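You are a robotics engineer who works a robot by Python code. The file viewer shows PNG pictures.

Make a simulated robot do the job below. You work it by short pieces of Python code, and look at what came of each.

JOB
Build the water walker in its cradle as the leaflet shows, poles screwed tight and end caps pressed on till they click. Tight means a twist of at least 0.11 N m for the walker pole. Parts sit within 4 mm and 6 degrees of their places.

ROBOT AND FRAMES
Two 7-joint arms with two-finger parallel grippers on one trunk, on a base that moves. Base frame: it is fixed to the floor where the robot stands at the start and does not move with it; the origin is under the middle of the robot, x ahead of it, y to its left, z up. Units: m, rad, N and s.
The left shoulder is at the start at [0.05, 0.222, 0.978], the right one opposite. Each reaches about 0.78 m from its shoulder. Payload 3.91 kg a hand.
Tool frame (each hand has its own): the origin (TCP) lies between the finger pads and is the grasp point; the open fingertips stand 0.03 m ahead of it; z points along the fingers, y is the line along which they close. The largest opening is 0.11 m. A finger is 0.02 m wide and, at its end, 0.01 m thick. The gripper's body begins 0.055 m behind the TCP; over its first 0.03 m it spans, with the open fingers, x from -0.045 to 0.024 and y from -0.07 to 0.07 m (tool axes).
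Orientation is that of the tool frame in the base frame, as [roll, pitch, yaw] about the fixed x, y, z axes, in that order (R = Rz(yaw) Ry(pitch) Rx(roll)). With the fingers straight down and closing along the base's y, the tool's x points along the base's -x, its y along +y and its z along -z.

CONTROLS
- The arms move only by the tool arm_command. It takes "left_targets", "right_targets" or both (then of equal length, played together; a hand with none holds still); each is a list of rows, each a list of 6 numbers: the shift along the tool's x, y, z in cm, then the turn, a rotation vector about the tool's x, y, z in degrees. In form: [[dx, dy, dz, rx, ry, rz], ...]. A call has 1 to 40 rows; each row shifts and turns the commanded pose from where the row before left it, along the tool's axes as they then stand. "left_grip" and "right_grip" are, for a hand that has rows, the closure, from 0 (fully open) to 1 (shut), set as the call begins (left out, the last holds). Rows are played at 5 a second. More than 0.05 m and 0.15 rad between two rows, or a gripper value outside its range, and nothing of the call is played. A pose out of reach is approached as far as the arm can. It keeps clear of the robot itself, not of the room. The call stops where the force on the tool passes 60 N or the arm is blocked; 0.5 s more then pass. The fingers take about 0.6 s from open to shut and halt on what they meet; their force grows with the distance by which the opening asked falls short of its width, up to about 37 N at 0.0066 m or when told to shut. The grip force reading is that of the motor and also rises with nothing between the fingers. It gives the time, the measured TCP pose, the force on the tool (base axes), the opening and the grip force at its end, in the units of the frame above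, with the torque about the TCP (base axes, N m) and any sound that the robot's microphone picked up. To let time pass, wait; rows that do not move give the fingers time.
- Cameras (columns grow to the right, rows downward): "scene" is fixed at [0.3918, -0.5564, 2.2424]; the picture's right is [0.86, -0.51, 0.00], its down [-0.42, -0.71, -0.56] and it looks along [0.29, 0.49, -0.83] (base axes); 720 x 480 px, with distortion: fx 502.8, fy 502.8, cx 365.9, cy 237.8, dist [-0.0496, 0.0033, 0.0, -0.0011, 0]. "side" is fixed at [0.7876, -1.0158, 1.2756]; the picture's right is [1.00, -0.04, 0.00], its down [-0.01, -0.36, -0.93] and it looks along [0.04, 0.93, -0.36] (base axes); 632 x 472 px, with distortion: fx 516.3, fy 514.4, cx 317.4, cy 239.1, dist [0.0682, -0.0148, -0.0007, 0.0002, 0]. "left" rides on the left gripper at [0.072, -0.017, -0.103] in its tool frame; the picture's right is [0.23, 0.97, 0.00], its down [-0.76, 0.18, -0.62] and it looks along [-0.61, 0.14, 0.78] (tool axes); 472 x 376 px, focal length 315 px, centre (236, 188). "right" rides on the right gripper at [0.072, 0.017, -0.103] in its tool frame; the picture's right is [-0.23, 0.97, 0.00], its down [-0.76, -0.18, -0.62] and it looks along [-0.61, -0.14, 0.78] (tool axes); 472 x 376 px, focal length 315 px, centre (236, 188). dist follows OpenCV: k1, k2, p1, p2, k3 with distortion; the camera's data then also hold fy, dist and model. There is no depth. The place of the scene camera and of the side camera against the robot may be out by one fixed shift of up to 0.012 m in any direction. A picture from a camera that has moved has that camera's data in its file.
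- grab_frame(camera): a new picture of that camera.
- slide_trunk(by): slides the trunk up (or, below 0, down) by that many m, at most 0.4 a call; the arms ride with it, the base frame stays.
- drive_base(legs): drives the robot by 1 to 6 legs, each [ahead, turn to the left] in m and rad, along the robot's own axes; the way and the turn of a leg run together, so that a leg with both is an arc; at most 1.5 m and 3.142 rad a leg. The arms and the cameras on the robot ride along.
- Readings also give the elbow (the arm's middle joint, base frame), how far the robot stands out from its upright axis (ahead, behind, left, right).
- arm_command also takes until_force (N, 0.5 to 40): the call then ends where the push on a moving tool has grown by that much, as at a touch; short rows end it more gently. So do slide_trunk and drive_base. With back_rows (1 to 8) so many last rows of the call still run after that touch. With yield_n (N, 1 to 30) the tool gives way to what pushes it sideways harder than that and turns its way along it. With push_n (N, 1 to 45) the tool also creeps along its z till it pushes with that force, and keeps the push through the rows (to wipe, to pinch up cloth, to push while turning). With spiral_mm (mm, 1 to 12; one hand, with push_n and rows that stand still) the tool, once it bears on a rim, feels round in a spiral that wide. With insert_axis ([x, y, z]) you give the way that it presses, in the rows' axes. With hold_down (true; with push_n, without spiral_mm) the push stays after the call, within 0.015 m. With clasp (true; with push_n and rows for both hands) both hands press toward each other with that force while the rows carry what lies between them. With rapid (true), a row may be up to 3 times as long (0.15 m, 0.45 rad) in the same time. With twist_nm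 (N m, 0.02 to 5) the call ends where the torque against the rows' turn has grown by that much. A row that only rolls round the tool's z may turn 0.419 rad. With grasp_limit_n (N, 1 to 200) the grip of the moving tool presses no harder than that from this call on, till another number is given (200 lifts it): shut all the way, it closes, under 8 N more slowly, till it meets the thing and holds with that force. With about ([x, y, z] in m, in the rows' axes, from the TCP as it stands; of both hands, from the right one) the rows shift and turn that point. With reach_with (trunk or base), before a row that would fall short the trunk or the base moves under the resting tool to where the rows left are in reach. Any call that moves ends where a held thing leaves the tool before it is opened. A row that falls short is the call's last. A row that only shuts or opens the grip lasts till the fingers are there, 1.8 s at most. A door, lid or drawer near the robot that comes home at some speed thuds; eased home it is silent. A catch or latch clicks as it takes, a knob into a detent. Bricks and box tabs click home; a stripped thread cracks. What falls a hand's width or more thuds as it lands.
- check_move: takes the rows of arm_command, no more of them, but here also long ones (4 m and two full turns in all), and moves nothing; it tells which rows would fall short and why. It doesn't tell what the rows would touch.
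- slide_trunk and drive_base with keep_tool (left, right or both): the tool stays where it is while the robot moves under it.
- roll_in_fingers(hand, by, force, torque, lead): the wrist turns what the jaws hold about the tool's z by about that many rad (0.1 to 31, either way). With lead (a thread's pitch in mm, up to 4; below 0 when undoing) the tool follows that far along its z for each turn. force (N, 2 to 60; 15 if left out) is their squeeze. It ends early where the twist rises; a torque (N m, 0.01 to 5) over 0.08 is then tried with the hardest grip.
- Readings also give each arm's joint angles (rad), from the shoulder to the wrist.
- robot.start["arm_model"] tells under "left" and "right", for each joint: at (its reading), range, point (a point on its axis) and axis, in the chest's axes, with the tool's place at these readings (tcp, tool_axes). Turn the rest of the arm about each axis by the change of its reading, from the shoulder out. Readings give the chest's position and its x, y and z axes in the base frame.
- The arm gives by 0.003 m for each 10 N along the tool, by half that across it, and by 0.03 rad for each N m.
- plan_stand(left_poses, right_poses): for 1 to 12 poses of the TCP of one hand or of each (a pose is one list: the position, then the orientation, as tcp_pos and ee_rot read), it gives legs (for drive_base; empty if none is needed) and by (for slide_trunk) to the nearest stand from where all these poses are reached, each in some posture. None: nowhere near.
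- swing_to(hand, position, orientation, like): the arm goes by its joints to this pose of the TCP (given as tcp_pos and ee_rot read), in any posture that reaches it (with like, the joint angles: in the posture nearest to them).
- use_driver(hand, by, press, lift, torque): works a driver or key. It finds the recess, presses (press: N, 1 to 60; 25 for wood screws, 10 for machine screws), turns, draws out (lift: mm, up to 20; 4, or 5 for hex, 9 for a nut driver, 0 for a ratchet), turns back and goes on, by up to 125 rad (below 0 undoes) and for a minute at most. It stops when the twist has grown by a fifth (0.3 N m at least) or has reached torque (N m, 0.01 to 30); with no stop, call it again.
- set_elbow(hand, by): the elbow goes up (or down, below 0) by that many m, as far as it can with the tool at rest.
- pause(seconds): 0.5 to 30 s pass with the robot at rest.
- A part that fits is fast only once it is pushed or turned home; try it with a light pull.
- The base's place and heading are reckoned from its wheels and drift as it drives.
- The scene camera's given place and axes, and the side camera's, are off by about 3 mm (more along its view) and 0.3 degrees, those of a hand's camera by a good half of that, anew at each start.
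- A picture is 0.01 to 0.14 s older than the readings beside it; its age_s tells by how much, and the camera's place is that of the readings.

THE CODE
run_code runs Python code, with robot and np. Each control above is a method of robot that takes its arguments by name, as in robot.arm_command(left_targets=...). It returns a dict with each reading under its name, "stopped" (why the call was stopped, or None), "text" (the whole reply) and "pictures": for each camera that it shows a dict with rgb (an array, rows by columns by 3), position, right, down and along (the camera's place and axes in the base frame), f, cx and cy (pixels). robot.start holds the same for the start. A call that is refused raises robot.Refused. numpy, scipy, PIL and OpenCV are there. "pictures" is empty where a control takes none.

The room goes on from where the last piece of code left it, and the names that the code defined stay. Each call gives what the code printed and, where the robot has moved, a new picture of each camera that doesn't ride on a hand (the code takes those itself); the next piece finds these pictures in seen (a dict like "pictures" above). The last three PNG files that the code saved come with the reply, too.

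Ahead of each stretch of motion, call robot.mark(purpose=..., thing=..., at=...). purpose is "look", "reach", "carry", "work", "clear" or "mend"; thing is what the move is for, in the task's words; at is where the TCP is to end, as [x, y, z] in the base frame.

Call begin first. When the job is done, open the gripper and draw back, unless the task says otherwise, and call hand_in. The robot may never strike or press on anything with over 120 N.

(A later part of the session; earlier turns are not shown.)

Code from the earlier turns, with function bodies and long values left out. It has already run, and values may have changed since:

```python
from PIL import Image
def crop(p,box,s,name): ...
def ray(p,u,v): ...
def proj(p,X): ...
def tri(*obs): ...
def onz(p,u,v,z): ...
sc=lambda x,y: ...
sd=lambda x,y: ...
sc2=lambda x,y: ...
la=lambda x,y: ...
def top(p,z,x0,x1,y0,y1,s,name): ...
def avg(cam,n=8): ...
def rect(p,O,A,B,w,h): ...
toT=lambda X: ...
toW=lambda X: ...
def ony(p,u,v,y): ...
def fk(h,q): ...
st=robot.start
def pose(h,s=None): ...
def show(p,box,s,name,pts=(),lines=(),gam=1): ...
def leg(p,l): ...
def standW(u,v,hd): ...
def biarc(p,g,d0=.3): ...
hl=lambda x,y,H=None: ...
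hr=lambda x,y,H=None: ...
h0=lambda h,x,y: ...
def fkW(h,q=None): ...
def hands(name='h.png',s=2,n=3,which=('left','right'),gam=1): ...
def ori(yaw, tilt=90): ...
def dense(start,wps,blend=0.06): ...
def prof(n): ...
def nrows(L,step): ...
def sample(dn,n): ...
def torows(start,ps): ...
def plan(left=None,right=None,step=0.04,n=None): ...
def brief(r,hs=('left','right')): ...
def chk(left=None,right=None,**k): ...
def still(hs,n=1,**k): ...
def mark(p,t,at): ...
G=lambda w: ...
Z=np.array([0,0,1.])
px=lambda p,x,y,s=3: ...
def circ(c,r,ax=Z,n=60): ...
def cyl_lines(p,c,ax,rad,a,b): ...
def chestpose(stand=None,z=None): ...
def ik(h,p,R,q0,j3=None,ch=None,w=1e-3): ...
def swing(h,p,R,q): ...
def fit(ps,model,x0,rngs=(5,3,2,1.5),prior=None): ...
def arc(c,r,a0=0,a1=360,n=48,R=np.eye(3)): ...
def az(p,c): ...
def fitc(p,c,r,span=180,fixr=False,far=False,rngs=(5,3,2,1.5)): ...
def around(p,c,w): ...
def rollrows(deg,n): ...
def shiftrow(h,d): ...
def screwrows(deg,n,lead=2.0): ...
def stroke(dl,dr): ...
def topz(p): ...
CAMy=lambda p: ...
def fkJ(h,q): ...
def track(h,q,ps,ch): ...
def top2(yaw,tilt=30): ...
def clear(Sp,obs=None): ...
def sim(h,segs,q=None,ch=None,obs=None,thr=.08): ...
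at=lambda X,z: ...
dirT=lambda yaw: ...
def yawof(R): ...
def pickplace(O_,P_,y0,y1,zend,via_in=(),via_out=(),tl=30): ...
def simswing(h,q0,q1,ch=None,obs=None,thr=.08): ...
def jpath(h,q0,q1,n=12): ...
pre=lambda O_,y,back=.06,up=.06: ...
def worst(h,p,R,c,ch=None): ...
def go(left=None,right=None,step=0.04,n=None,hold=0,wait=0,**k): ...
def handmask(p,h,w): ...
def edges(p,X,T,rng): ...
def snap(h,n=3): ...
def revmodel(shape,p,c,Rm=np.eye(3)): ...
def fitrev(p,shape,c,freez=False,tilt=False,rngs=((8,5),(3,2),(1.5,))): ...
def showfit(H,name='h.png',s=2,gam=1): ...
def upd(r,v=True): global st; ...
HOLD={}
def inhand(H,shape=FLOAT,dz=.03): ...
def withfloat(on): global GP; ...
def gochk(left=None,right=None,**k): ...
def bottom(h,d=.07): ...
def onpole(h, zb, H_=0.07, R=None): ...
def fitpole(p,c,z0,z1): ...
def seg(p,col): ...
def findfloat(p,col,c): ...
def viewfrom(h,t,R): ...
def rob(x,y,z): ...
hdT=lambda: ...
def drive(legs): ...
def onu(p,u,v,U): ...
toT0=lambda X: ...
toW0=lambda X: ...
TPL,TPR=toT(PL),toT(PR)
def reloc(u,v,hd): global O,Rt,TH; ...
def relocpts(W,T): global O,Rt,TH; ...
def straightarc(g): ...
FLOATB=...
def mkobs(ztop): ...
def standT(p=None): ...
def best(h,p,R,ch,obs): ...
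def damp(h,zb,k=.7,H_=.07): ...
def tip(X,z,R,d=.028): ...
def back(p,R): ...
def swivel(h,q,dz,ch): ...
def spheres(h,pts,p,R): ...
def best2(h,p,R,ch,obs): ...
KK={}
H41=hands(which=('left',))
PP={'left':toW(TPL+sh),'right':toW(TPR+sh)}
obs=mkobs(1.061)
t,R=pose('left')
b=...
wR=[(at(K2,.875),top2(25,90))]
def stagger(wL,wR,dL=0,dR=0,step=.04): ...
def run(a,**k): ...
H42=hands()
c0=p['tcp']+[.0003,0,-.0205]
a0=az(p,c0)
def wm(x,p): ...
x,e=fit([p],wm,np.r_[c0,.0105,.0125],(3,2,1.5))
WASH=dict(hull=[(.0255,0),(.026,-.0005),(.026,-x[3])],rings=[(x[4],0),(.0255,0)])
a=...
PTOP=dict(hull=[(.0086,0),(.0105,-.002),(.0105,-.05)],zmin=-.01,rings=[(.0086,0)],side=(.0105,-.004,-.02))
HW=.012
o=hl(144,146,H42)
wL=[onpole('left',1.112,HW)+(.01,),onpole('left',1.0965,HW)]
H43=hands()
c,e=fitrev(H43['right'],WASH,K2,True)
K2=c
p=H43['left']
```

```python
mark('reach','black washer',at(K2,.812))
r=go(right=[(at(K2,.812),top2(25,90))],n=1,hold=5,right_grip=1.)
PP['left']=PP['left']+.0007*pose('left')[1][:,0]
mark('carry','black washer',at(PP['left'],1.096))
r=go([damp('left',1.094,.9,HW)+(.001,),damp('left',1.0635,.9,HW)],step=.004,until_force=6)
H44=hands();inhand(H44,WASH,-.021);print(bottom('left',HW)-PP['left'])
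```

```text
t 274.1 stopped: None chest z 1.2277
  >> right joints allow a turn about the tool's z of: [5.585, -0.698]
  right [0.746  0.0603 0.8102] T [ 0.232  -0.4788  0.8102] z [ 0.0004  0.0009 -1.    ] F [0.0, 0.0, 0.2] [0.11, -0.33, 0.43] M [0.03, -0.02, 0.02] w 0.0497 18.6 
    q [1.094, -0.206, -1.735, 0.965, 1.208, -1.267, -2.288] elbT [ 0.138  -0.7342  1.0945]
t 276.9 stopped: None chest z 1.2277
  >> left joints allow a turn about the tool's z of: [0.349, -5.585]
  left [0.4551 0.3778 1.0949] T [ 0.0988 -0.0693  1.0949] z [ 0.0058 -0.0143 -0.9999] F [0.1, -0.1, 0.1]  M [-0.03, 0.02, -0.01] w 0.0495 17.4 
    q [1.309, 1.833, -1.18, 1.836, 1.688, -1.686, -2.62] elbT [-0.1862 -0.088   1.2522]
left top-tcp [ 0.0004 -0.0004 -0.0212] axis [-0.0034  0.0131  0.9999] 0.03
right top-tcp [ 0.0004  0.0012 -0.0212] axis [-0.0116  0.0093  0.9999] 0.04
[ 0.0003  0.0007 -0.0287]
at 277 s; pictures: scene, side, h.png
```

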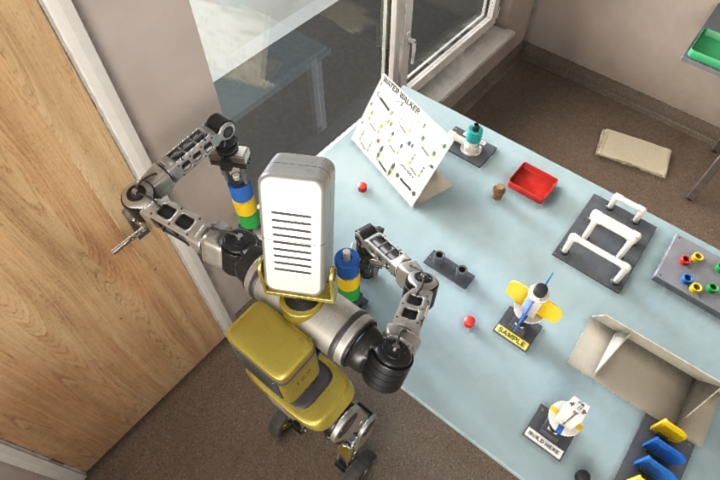

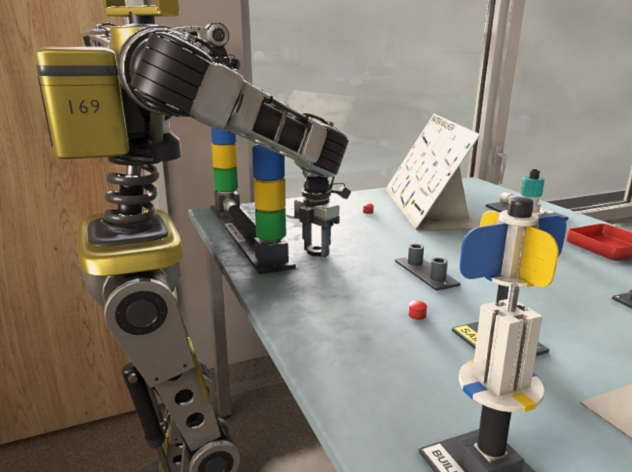

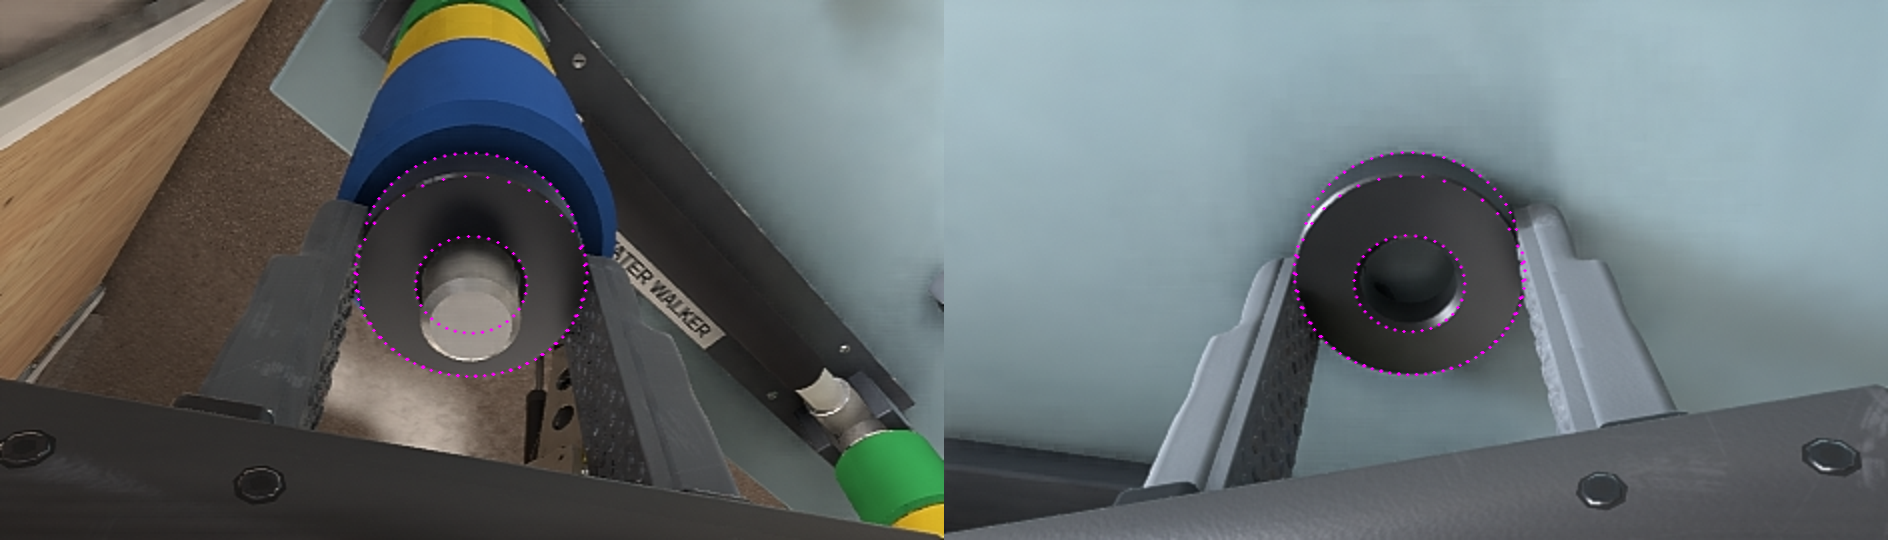

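```python
HOLD['right']=(HOLD['right'][0],pose('right')[1].T@Z)
o=hl(469,325,H44);c,e=fitrev(o[0],dict(PTOP,side=(.0105,-.003,-.012)),onz(*o,1.0895),True,rngs=((3,2),(1.5,)));print(c,c-PP['left']);PLa=c
PP['left']=at((PP['left']+c)/2,1.089)
relocpts([PP['left'],KK['k1'],K2],[TPL,toT0([.7512+.0,.3235,0]),toT0([.8320,.1790,0])])
PP['right']=toW(TPR);obs=mkobs(1.061)
C1=toW(toT0([1.0003,.501,.79]));C2=toW(toT0([1.0149,-.1438,.79]))
t,R=pose('left')
for tc,yq in((45,55),(45,35),(42,30)):
    Rc=top2(15,tc);Rq=top2(yq,tc);g=tip(C1,.798,Rc,.018)
    wL=[(t+.06*Z,None,.02),(toW([.2,-.12,1.16]),top2(25,75)),(toW([.36,-.21,1.06]),Rc),(g+.06*Z-.045*dirT(15),)]
    sim('left',[('c',wL),('g',[(g,)]),('cp',[(g+.08*Z,),(toW([.3,-.15,1.15]),),(tip(PP['left'],1.135,Rq,.018),Rq,.015),(tip(PP['left'],1.09,Rq,.018),)])],obs=obs,thr=.06)
```

```text
[0.4552 0.3771 1.0888] [-0.0001  0.0006 -0.0017]
res [[0.0005, 0.0], [-0.001, -0.0004], [0.0005, 0.0004]] stand [-0.163  -0.601   1.5041]
l c n 20 err 0.000 dq 0.07 q [ 0.96  0.75 -1.31  1.22  0.48 -0.75 -2.03] elb [ 0.07 -0.18  1.1 ] {'PL.arm': 0.036, 'PL.hand': 0.036, 'GL.arm': 0.028, 'GL.hand': 0.017}
l g n 4 err 0.000 dq 0.12 q [ 0.98  0.46 -1.35  0.62  0.64 -0.45 -2.24] elb [ 0.11 -0.26  1.08] {'PL.arm': 0.05, 'GL.arm': 0.034}
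l cp n 22 err 0.000 dq 0.09 q [ 1.3   2.12 -1.35  2.46  0.87 -1.28 -1.69] elb [-0.26 -0.12  1.27] {'PL.arm': 0.039, 'PL.hand': 0.036, 'GL.arm': 0.037, 'GL.hand': 0.025}
l c n 20 err 0.000 dq 0.07 q [ 0.96  0.75 -1.31  1.22  0.48 -0.75 -2.03] elb [ 0.07 -0.18  1.1 ] {'PL.arm': 0.036, 'PL.hand': 0.036, 'GL.arm': 0.028, 'GL.hand': 0.017}
l g n 4 err 0.000 dq 0.12 q [ 0.98  0.46 -1.35  0.62  0.64 -0.45 -2.24] elb [ 0.11 -0.26  1.08] {'PL.arm': 0.05, 'GL.arm': 0.034}
l cp n 21 err 0.000 dq 0.09 q [ 1.37  2.3  -1.44  2.41  1.03 -0.91 -2.2 ] elb [-0.3  -0.15  1.27] {'PL.arm': 0.039, 'PL.hand': 0.037, 'GL.arm': 0.037, 'GL.hand': 0.025}
l c n 20 err 0.000 dq 0.07 q [ 0.93  0.76 -1.31  1.24  0.38 -0.73 -1.94] elb [ 0.06 -0.18  1.1 ] {'PL.arm': 0.036, 'PL.hand': 0.036, 'GL.arm': 0.027, 'GL.hand': 0.017}
l g n 4 err 0.000 dq 0.12 q [ 0.96  0.48 -1.36  0.65  0.48 -0.43 -2.09] elb [ 0.1  -0.25  1.07] {'PL.arm': 0.05, 'GL.arm': 0.032}
l cp n 20 err 0.000 dq 0.09 q [ 1.39  2.35 -1.49  2.41  1.03 -0.78 -2.31] elb [-0.32 -0.16  1.27] {'PL.arm': 0.038, 'PL.hand': 0.037, 'GL.arm': 0.036, 'GL.hand': 0.025}
at 277 s; pictures: none, as the robot has not moved
```

```python
TC=45;Rc=top2(12,TC);g=tip(C1,.798,Rc,.018)
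wL=[(t+.06*Z,None,.02),(toW([.21,-.13,1.16]),top2(25,75)),(toW([.40,-.24,1.07]),Rc),(g+.055*Z-.02*dirT(12),)]
sim('left',[('c',wL),('g',[(g,)])],obs=obs,thr=.06)
tr_,Rr_=pose('right');Rp=top2(30,90)
wR=[(at(tr_,1.16),None,.04),onpole('right',1.122,HW,Rp)+(.015,),onpole('right',1.0975,HW,Rp)]
sim('right',[('c',wR)],obs=obs,thr=.06)
mark('carry','black washer',at(PP['right'],1.096))
r=gochk(wL,wR,wait=2,left_grip=G(.066));H45=hands()
p=H45['right'];print(bottom('right',HW)-PP['right'])
show(p,(150,50,330,220),6,'a.png',lines=[circ(PP['right'],.0086),circ(PP['right']-.002*Z,.0105),circ(at(PP['right'],1.057),.0345)],gam=.8);
```

```text
l c n 21 err 0.000 dq 0.08 q [ 0.97  0.69 -1.28  1.05  0.58 -0.65 -2.21] elb [ 0.08 -0.2   1.1 ] {'PL.arm': 0.037, 'PL.hand': 0.036, 'GL.arm': 0.031, 'GL.hand': 0.017}
l g n 4 err 0.000 dq 0.09 q [ 0.96  0.47 -1.31  0.62  0.7  -0.42 -2.38] elb [ 0.11 -0.25  1.08] {'GL.arm': 0.044}
r c n 16 err 0.000 dq 0.08 q [ 1.6  -0.06 -1.28  1.82  1.68 -1.84 -1.73] elb [ 0.19 -0.77  1.24] {'PR.arm': 0.057, 'PR.hand': 0.041, 'GR.arm': 0.033, 'GR.hand': 0.043}
t 282.2 stopped: None chest z 1.2278
  >> left joints allow a turn about the tool's z of: [1.745, -6.283]
  >> right joints allow a turn about the tool's z of: [5.411, -1.222]
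  left [0.8635 0.3779 0.8676] T [ 0.4756 -0.2349  0.8676] z [ 0.5708  0.4222 -0.7043] F [-0.4, 0.0, 0.0]  M [-0.03, 0.01, 0.01] w 0.0657 0.1 
    q [0.96, 0.686, -1.257, 1.051, 0.572, -0.653, -2.222] elbT [ 0.0806 -0.1983  1.093 ]
  right [ 0.6396 -0.0227  1.1318] T [ 0.1068 -0.508   1.1318] z [ 0.0002 -0.0029 -1.    ] F [0.4, 0.4, -0.1]  M [0.01, -0.03, -0.06] w 0.0495 18.0 
    q [1.752, -0.031, -1.4, 1.824, 1.792, -1.684, -1.754] elbT [ 0.183  -0.7829  1.2835]
[-0.0013 -0.0002  0.0096]
at 282 s; pictures: scene, side, h.png, a.png
```

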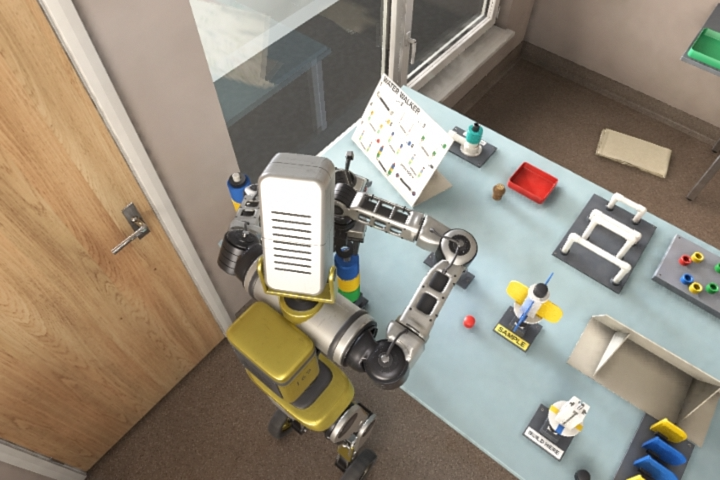

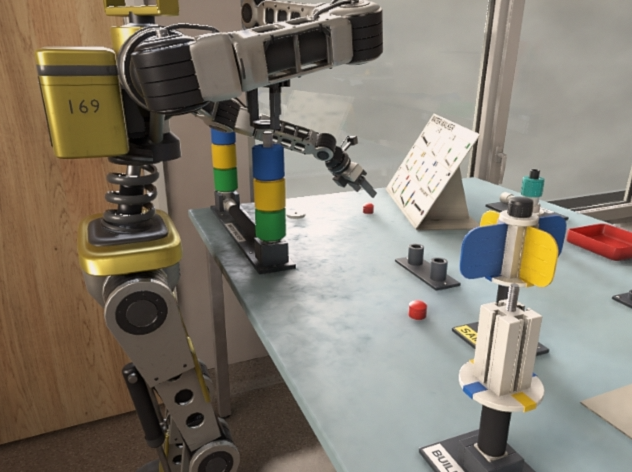

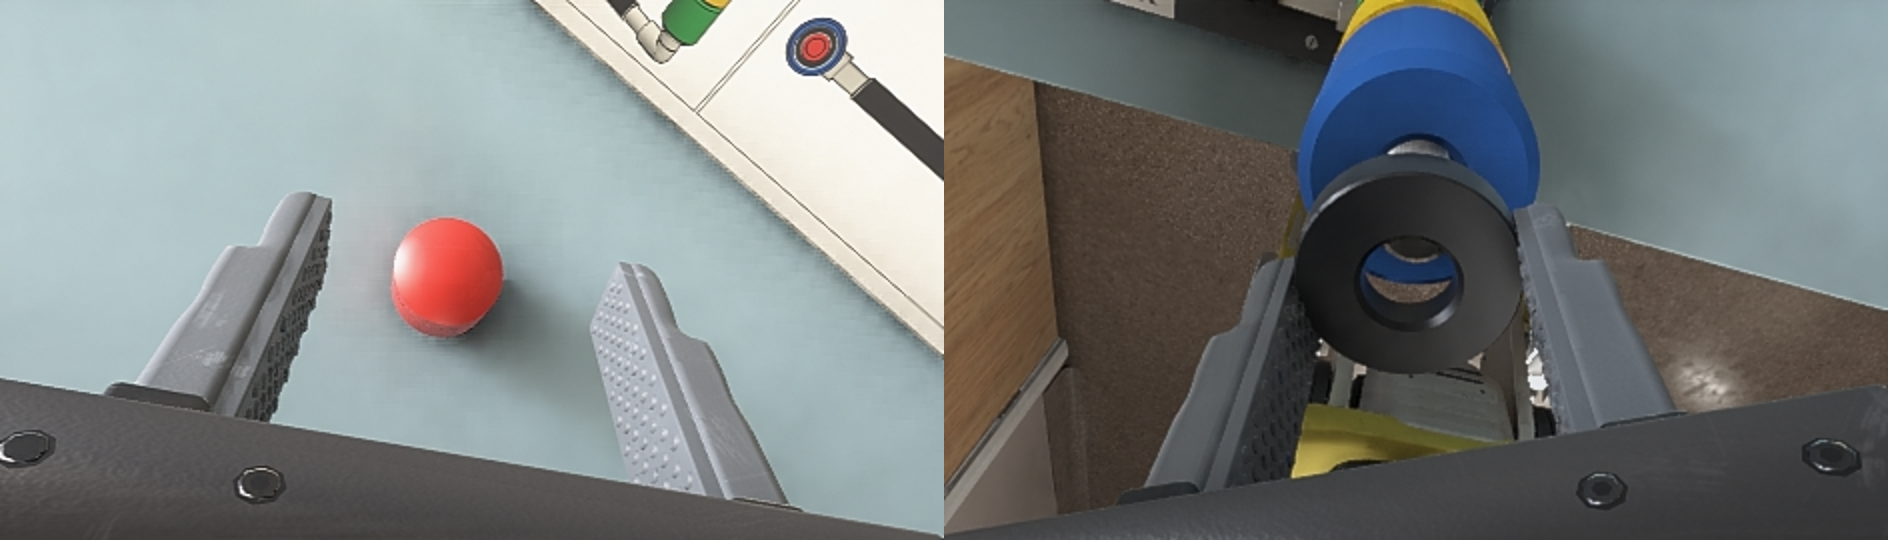

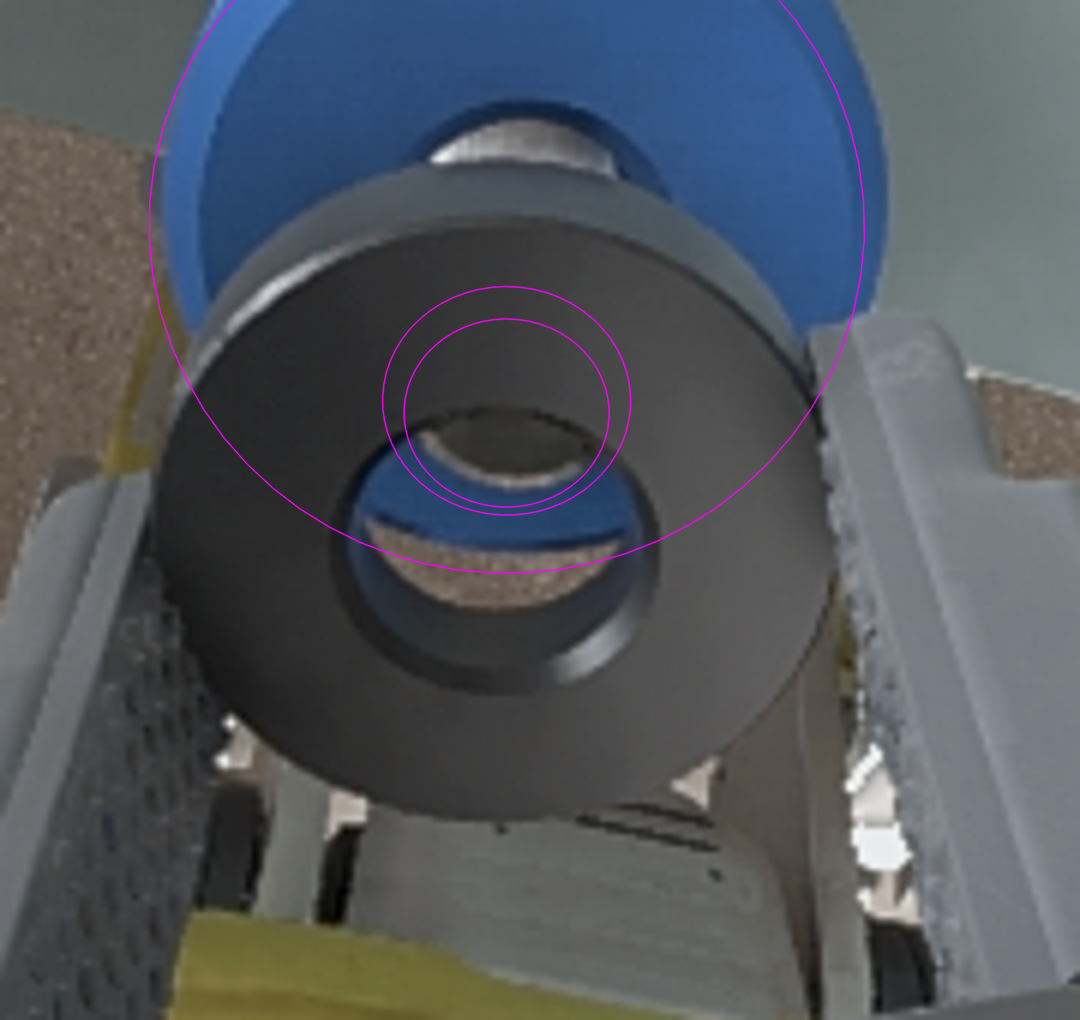

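```python
import inspect
print(PP,HOLD,pose('right'),pose('left'))
print(PTOP,WASH)
```

```text
{'left': array([0.4552, 0.3768, 1.089 ]), 'right': array([ 0.6412, -0.0214,  1.089 ])} {'left': (array([0.0001, 0.0003, 0.0212]), array([ 0.0005,  0.0026, -1.    ])), 'right': (array([ 0.0011, -0.0004,  0.0212]), array([ 0.0011, -0.0003, -1.    ]))} (array([ 0.6396, -0.0227,  1.1318]), array([[ 0.5847,  0.8113,  0.0002],
       [ 0.8113, -0.5847, -0.0029],
       [-0.0022,  0.0019, -1.    ]])) (array([0.8635, 0.3779, 0.8676]), array([[ 0.5683,  0.5927,  0.5708],
       [ 0.416 , -0.8054,  0.4222],
       [ 0.7099, -0.0025, -0.7043]]))
{'hull': [(0.0086, 0), (0.0105, -0.002), (0.0105, -0.05)], 'zmin': -0.01, 'rings': [(0.0086, 0)], 'side': (0.0105, -0.004, -0.02)} {'hull': [(0.0255, 0), (0.026, -0.0005), (0.026, np.float64(-0.01201300124967681))], 'rings': [(np.float64(0.012474472111436602), 0), (0.0255, 0)]}
at 282 s; pictures: none, as the robot has not moved
```

```python
R=pose('right')[1];PP['right']=PP['right']+R@[.0025,.0012,0];PP['right'][2]=1.089
w=[damp('right',1.094,.9,HW)+(.001,),damp('right',1.0635,.9,HW)]
mark('carry','black washer',w[-1][0])
r=go(right=w,step=.004,until_force=6)
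print(bottom('right',HW),PP['right'])
H46=hands()
```

```text
t 285.2 stopped: None chest z 1.2278
  >> right joints allow a turn about the tool's z of: [5.411, -1.222]
  right [ 0.6436 -0.0217  1.096 ] T [ 0.1108 -0.5087  1.096 ] z [ 0.0035  0.0054 -1.    ] F [-0.6, 1.0, -0.5]  M [0.03, 0.0, 0.02] w 0.0495 17.5 
    q [1.689, -0.023, -1.47, 1.852, 1.707, -1.63, -1.754] elbT [ 0.1879 -0.7865  1.2631]
[ 0.644  -0.0204  1.0628] [ 0.6437 -0.0201  1.089 ]
at 285 s; pictures: scene, side, h.png
```

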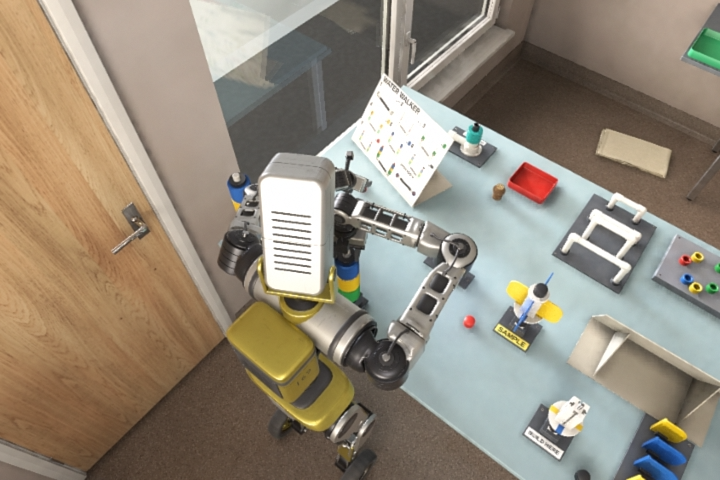

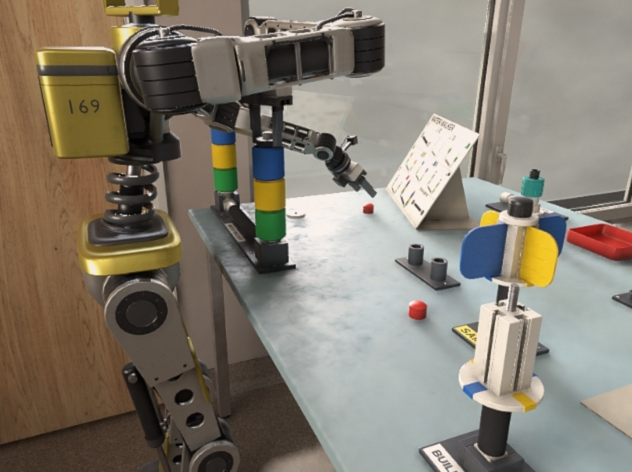

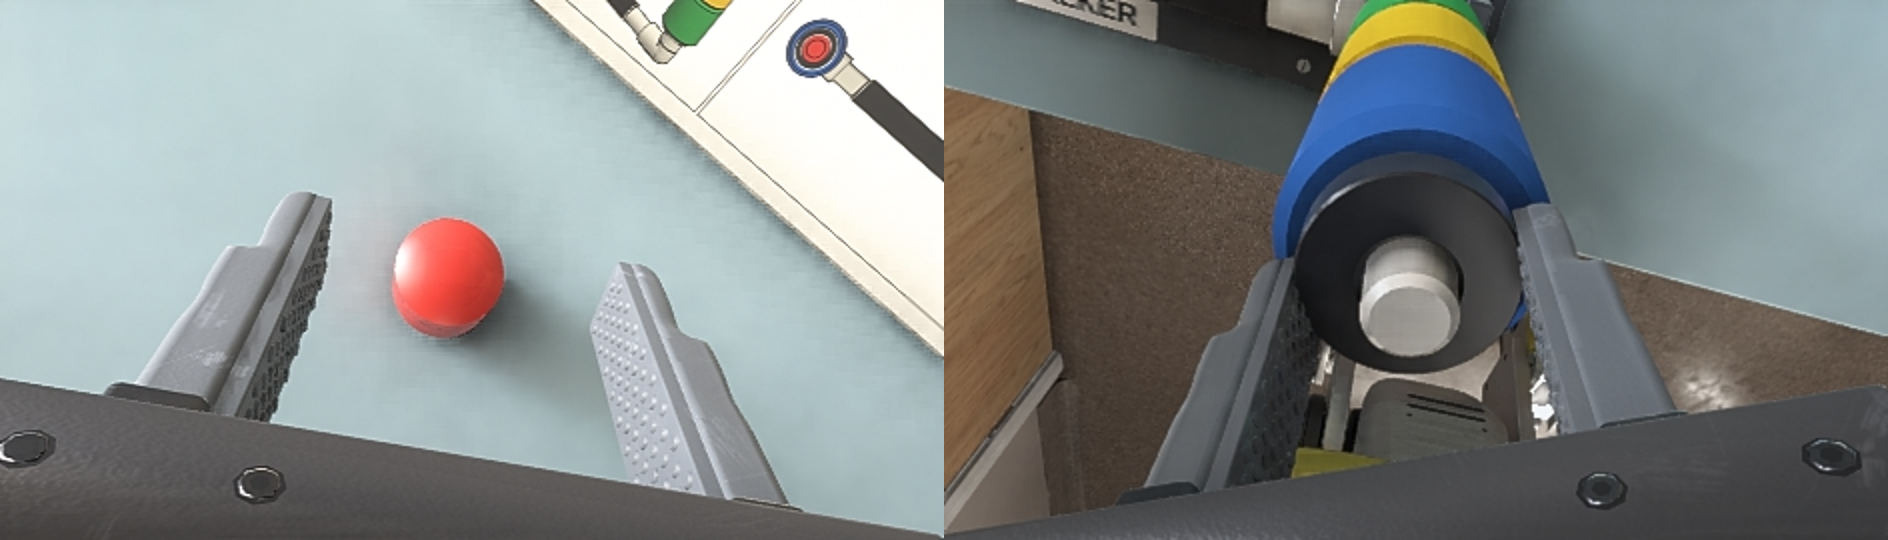

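```python
H=H46
c=onz(*hr(1410,316,H),1.089);print('right pole px',c)
c,e=fitrev(H['right'],dict(PTOP,side=(.0105,-.003,-.012)),c,rngs=((4,2),(1.5,)));print(c,e);PR=c.copy()
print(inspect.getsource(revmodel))
CAP=dict(hull=[(.0165,0),(.0165,.023),(.0145,.0253),(.011,.027),(.006,.028),(.001,.0283)])
c=onz(*hl(447,275,H),.803);print(c);c[2]=.779
c,e=fitrev(H['left'],CAP,c);print(c,e,C1)
showfit(H)
ps=avg('side',6)
a=show(ps,(397,290,437,330),15,None);b=show(ps,(348,188,388,228),15,None)
Image.fromarray(np.hstack([a,b])).save('s.png')
```

```text
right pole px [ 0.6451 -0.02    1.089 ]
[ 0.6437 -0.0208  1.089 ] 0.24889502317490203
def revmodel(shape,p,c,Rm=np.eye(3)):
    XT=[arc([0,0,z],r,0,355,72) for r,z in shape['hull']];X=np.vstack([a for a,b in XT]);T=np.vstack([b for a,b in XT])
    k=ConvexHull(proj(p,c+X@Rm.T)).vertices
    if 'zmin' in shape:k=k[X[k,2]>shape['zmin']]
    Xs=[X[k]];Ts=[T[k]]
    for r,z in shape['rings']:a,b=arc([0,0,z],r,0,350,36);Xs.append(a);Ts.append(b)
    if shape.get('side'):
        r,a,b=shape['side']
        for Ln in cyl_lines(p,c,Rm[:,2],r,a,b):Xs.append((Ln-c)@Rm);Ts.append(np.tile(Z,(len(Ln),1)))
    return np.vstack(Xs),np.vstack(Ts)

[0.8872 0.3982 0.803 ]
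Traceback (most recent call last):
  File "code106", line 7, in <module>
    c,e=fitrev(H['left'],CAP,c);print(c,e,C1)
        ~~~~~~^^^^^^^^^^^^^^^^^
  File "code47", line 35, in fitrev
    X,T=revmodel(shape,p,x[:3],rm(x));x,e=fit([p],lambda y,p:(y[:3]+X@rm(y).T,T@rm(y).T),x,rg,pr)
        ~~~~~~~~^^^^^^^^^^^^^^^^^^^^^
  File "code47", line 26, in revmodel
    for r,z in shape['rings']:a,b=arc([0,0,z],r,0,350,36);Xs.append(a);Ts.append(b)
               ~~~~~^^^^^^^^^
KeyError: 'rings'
at 285 s; pictures: none, as the robot has not moved
```

```python
CAP['rings']=[]
c=onz(*hl(447,275,H),.803);c[2]=.779
c,e=fitrev(H['left'],CAP,c);print(c,e,C1)
showfit(H)
ps=avg('side',6)
a=show(ps,(397,290,437,330),15,None);b=show(ps,(348,188,388,228),15,None);d=show(H['left'],(184,100,264,180),7.5,None)
Image.fromarray(np.hstack([a,b,d])).save('s.png')
```

```text
[0.889  0.3988 0.779 ] 0.5208854289465245 [0.8904 0.394  0.79  ]
at 285 s; pictures: h.png, s.png
```

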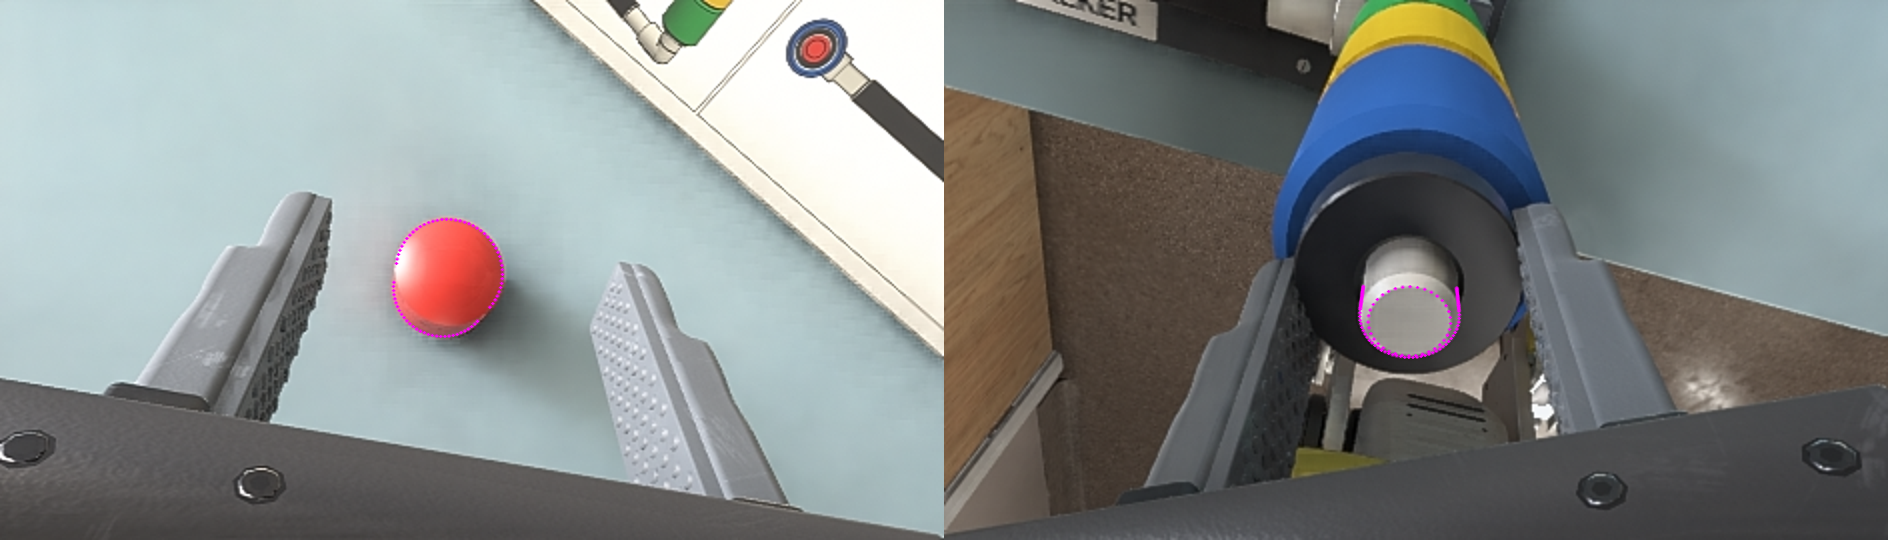

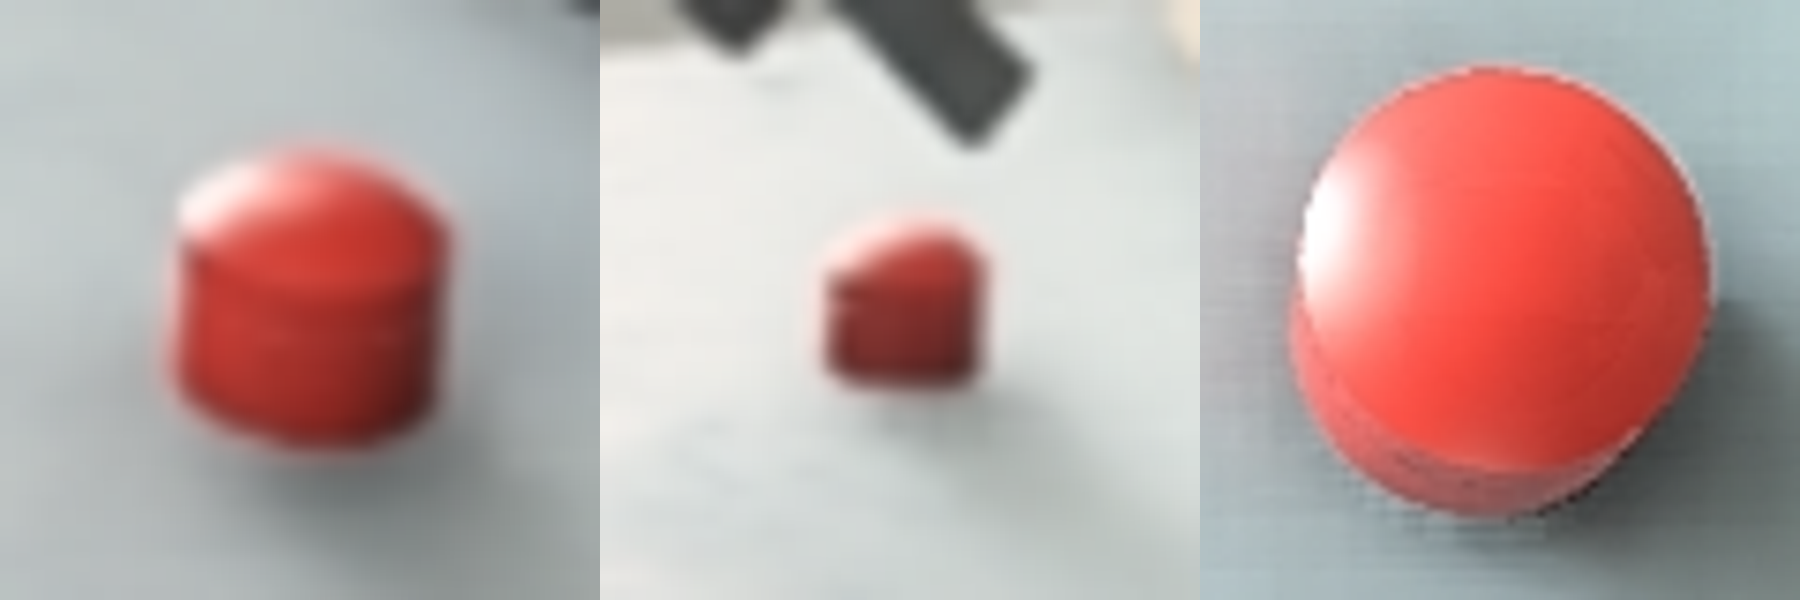

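```python
PP['right']=PR.copy();C1=c.copy()
obs=mkobs(1.075)
Rc2=top2(-20,50);g2=tip(C2,.798,Rc2,.018);pre2=g2+.07*Z-.016*dirT(-20)
t,R=pose('right');print(C2,toT(C2),g2,pre2)
mid=at((t+pre2)/2,1.12)
wR=[(t+.06*Z,R,.02),(mid,),(pre2,Rc2)]
Rq2=top2(50,50)
q=sim('right',[('pre',wR),('g',[(g2,Rc2)]),('carry',[(g2+.08*Z,),(at(mid,1.14),),(tip(PP['right'],1.135,Rq2,.018),Rq2,.015)]),('dn',[(tip(PP['right'],1.092,Rq2,.018),Rq2)])],obs=obs)
g1=tip(C1,.798,Rc,.018)
for yw in (35,45):
    Rq=top2(yw,45)
    sim('left',[('g',[(g1,Rc)]),('carry',[(g1+.08*Z,),(toW([.3,-.15,1.15]),),(tip(PP['left'],1.135,Rq,.018),Rq,.015)]),('dn',[(tip(PP['left'],1.092,Rq,.018),Rq)])],obs=obs)
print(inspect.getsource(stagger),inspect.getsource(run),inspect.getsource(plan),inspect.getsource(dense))
for g,Rr in((g1,Rc),(g2,Rc2)):print([(g+Rr@[x,0,.03])[2] for x in(-.01,.01)])
```

```text
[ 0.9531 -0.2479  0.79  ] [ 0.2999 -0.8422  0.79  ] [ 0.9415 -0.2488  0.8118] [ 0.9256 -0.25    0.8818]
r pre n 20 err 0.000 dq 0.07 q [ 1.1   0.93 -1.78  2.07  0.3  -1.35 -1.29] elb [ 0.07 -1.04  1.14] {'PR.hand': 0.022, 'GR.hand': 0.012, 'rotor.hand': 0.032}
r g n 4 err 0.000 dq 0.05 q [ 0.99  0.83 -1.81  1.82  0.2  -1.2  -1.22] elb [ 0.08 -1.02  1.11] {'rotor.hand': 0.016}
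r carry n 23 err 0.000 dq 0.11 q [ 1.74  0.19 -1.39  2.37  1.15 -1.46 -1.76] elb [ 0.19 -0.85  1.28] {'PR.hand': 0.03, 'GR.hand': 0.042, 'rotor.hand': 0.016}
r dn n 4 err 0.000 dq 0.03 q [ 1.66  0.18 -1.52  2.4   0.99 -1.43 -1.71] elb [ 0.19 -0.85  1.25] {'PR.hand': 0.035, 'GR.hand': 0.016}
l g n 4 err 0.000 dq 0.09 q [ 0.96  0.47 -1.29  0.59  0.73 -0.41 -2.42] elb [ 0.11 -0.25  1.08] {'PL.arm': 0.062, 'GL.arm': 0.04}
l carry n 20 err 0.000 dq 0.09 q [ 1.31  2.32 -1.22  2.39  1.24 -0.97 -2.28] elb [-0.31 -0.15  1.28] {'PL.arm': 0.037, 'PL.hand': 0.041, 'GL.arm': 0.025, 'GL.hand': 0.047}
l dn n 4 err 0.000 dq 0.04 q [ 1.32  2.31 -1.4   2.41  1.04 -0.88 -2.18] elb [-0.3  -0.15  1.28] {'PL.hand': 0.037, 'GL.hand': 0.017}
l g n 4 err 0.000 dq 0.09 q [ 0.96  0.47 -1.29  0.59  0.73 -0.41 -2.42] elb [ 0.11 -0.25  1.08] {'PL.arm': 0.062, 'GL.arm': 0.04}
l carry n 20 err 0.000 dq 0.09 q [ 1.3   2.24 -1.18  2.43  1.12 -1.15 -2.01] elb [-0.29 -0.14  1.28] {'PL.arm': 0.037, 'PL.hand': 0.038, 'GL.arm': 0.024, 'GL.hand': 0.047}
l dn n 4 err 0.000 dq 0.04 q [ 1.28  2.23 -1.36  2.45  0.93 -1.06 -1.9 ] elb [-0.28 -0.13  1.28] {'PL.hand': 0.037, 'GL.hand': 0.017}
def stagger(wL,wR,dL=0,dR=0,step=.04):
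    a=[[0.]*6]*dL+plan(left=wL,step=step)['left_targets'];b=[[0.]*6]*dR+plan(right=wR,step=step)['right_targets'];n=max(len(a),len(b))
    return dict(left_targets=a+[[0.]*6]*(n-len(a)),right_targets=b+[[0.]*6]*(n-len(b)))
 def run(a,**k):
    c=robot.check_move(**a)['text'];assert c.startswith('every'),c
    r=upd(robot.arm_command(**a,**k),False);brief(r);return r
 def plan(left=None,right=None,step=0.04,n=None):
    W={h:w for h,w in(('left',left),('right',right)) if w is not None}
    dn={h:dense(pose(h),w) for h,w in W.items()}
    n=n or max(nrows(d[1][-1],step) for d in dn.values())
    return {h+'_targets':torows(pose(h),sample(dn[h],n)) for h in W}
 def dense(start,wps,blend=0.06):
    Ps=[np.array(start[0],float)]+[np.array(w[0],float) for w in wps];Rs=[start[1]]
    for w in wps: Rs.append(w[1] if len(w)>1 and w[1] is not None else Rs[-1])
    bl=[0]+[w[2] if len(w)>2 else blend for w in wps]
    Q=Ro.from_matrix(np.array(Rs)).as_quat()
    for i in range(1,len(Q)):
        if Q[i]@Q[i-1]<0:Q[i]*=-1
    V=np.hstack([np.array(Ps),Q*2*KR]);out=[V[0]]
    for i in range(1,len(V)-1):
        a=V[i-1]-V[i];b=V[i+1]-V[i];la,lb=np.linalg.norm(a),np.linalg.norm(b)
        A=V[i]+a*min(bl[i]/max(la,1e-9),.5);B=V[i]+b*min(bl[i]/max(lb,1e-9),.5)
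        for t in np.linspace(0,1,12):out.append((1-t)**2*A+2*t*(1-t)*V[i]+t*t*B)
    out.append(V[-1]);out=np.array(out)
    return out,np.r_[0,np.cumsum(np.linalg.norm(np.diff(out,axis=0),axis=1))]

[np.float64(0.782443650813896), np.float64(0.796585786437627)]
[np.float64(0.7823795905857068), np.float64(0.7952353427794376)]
at 285 s; pictures: none, as the robot has not moved
```

```python
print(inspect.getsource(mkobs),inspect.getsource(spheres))
for yw,tl in((-20,45),(-10,45),(-30,45),(0,45),(-20,40)):
    Rr=top2(yw,tl);g=tip(C2,.798,Rr,.018);pr=g+.07*Z-.02*dirT(yw);print(yw,tl)
    sim('right',[('pre',[(t+.06*Z,R,.02),(mid,),(pr,Rr)]),('g',[(g,Rr)]),('carry',[(g+.08*Z-.02*dirT(yw),),(at(mid,1.14),),(tip(PP['right'],1.135,top2(50,tl),.018),top2(50,tl),.015)]),('dn',[(tip(PP['right'],1.092,top2(50,tl),.018),)])],obs=obs)
```

```text
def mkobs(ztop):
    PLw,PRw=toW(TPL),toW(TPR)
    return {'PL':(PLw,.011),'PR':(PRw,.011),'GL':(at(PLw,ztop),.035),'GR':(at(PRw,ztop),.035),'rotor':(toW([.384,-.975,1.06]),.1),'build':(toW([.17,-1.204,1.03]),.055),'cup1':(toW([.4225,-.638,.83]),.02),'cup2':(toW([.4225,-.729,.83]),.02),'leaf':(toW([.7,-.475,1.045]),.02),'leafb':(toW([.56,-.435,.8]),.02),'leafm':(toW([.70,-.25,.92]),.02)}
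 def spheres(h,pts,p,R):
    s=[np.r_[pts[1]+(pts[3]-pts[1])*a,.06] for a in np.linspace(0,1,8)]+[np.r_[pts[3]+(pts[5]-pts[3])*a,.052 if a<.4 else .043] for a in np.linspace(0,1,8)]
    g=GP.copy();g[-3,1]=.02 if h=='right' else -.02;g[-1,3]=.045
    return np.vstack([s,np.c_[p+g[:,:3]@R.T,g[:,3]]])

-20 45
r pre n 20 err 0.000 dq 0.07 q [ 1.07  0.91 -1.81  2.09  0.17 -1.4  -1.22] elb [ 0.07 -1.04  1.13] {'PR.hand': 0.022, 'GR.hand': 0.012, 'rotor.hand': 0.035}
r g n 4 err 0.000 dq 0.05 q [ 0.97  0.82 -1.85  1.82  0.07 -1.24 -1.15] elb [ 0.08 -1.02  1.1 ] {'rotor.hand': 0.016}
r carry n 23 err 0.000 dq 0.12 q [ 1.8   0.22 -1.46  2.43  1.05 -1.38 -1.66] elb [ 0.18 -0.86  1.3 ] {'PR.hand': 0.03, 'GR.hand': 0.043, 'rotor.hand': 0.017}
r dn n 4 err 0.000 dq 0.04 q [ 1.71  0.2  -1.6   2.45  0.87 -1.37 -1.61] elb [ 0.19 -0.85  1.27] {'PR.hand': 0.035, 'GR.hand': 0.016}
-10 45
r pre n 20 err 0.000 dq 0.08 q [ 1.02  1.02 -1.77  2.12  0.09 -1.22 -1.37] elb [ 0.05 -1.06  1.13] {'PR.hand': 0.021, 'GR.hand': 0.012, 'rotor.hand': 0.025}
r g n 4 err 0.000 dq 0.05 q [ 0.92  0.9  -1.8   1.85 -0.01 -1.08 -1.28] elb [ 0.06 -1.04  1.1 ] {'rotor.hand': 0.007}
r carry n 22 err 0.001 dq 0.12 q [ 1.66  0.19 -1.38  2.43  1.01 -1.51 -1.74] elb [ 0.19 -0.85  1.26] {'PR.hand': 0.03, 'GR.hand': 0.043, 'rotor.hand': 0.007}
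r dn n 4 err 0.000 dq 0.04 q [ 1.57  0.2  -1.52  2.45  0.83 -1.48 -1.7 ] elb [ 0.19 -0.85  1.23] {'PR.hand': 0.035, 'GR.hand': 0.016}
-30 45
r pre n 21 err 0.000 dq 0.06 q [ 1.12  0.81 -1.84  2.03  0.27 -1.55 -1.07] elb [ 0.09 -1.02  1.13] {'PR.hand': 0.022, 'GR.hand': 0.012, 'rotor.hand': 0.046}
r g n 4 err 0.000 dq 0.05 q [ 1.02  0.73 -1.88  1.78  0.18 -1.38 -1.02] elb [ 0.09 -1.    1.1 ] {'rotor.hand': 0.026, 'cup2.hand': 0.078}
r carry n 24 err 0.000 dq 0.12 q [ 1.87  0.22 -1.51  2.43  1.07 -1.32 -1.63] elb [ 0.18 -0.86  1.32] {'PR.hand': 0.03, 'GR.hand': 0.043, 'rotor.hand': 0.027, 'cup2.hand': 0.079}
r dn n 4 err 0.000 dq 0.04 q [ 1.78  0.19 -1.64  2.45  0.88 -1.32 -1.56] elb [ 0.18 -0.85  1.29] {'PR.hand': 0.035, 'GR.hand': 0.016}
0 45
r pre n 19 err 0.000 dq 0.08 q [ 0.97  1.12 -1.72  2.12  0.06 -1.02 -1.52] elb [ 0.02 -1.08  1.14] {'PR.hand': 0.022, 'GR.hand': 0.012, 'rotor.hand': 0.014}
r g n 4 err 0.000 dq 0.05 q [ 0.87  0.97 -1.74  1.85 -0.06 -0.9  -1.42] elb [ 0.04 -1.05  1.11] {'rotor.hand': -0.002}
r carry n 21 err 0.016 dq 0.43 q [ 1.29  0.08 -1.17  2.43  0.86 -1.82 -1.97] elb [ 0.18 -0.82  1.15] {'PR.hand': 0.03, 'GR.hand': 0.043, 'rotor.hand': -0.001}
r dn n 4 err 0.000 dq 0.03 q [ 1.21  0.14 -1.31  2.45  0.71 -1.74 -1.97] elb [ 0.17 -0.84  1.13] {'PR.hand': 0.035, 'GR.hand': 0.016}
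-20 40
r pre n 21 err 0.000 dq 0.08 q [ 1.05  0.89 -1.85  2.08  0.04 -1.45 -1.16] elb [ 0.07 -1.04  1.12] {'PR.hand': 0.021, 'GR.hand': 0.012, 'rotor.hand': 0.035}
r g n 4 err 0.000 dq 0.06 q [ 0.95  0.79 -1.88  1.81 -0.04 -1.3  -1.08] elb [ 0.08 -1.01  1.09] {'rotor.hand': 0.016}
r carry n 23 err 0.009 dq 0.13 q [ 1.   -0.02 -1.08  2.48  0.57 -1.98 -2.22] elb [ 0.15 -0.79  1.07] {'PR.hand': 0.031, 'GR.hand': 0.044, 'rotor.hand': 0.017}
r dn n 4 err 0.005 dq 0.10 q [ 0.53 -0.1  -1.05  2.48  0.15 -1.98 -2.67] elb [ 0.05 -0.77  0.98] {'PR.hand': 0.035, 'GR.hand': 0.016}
at 285 s; pictures: none, as the robot has not moved
```

```python
Rc2=top2(-30,52);g2=tip(C2,.798,Rc2,.018);pre2=g2+.06*Z-.018*dirT(-30)
t,R=pose('right')
mark('clear','black washer',t)
r=upd(robot.arm_command(right_targets=[[0.]*6],right_grip=G(.066)),False);brief(r,['right'])
assert st['right_opening']>.06 if 'right_opening' in st else True
t,R=pose('right')
mark('reach','red end caps',pre2)
a=stagger([(g1+.004*Z,Rc)],[(t+.06*Z,R,.02),(mid,),(pre2,Rc2)],15,0)
r=run(a)
H47=hands()
```

```text
t 285.8 stopped: None chest z 1.2278
  >> right joints allow a turn about the tool's z of: [5.411, -1.222]
  right [ 0.6436 -0.0217  1.0959] T [ 0.1109 -0.5088  1.0959] z [ 0.0035  0.0055 -1.    ] F [0.1, 0.3, -0.1] [-0.22, 0.22, 0.07] M [0.01, 0.01, 0.0] w 0.0654 0.0 
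    q [1.689, -0.023, -1.47, 1.852, 1.707, -1.63, -1.752] elbT [ 0.1879 -0.7865  1.2631]
t 290.4 stopped: None chest z 1.2273
  >> left joints allow a turn about the tool's z of: [1.571, -6.283]
  >> right joints allow a turn about the tool's z of: [5.411, -2.269]
  left [0.8784 0.3896 0.8144] T [ 0.494  -0.2303  0.8144] z [ 0.5733  0.4099 -0.7094] F [0.0, 0.3, -0.3]  M [0.02, 0.02, 0.03] w 0.0657 0.1 
    q [0.962, 0.496, -1.29, 0.651, 0.71, -0.438, -2.402] elbT [ 0.1018 -0.247   1.078 ]
  right [ 0.9226 -0.2451  0.8736] T [ 0.2733 -0.827   0.8736] z [ 0.6102 -0.0647 -0.7896] F [0.8, -0.2, 0.4]  M [0.0, 0.01, 0.0] w 0.0654 0.1 
    q [1.129, 0.836, -1.796, 2.002, 0.407, -1.459, -1.148] elbT [ 0.0905 -1.0238  1.131 ]
at 290 s; pictures: scene, side, h.png
```

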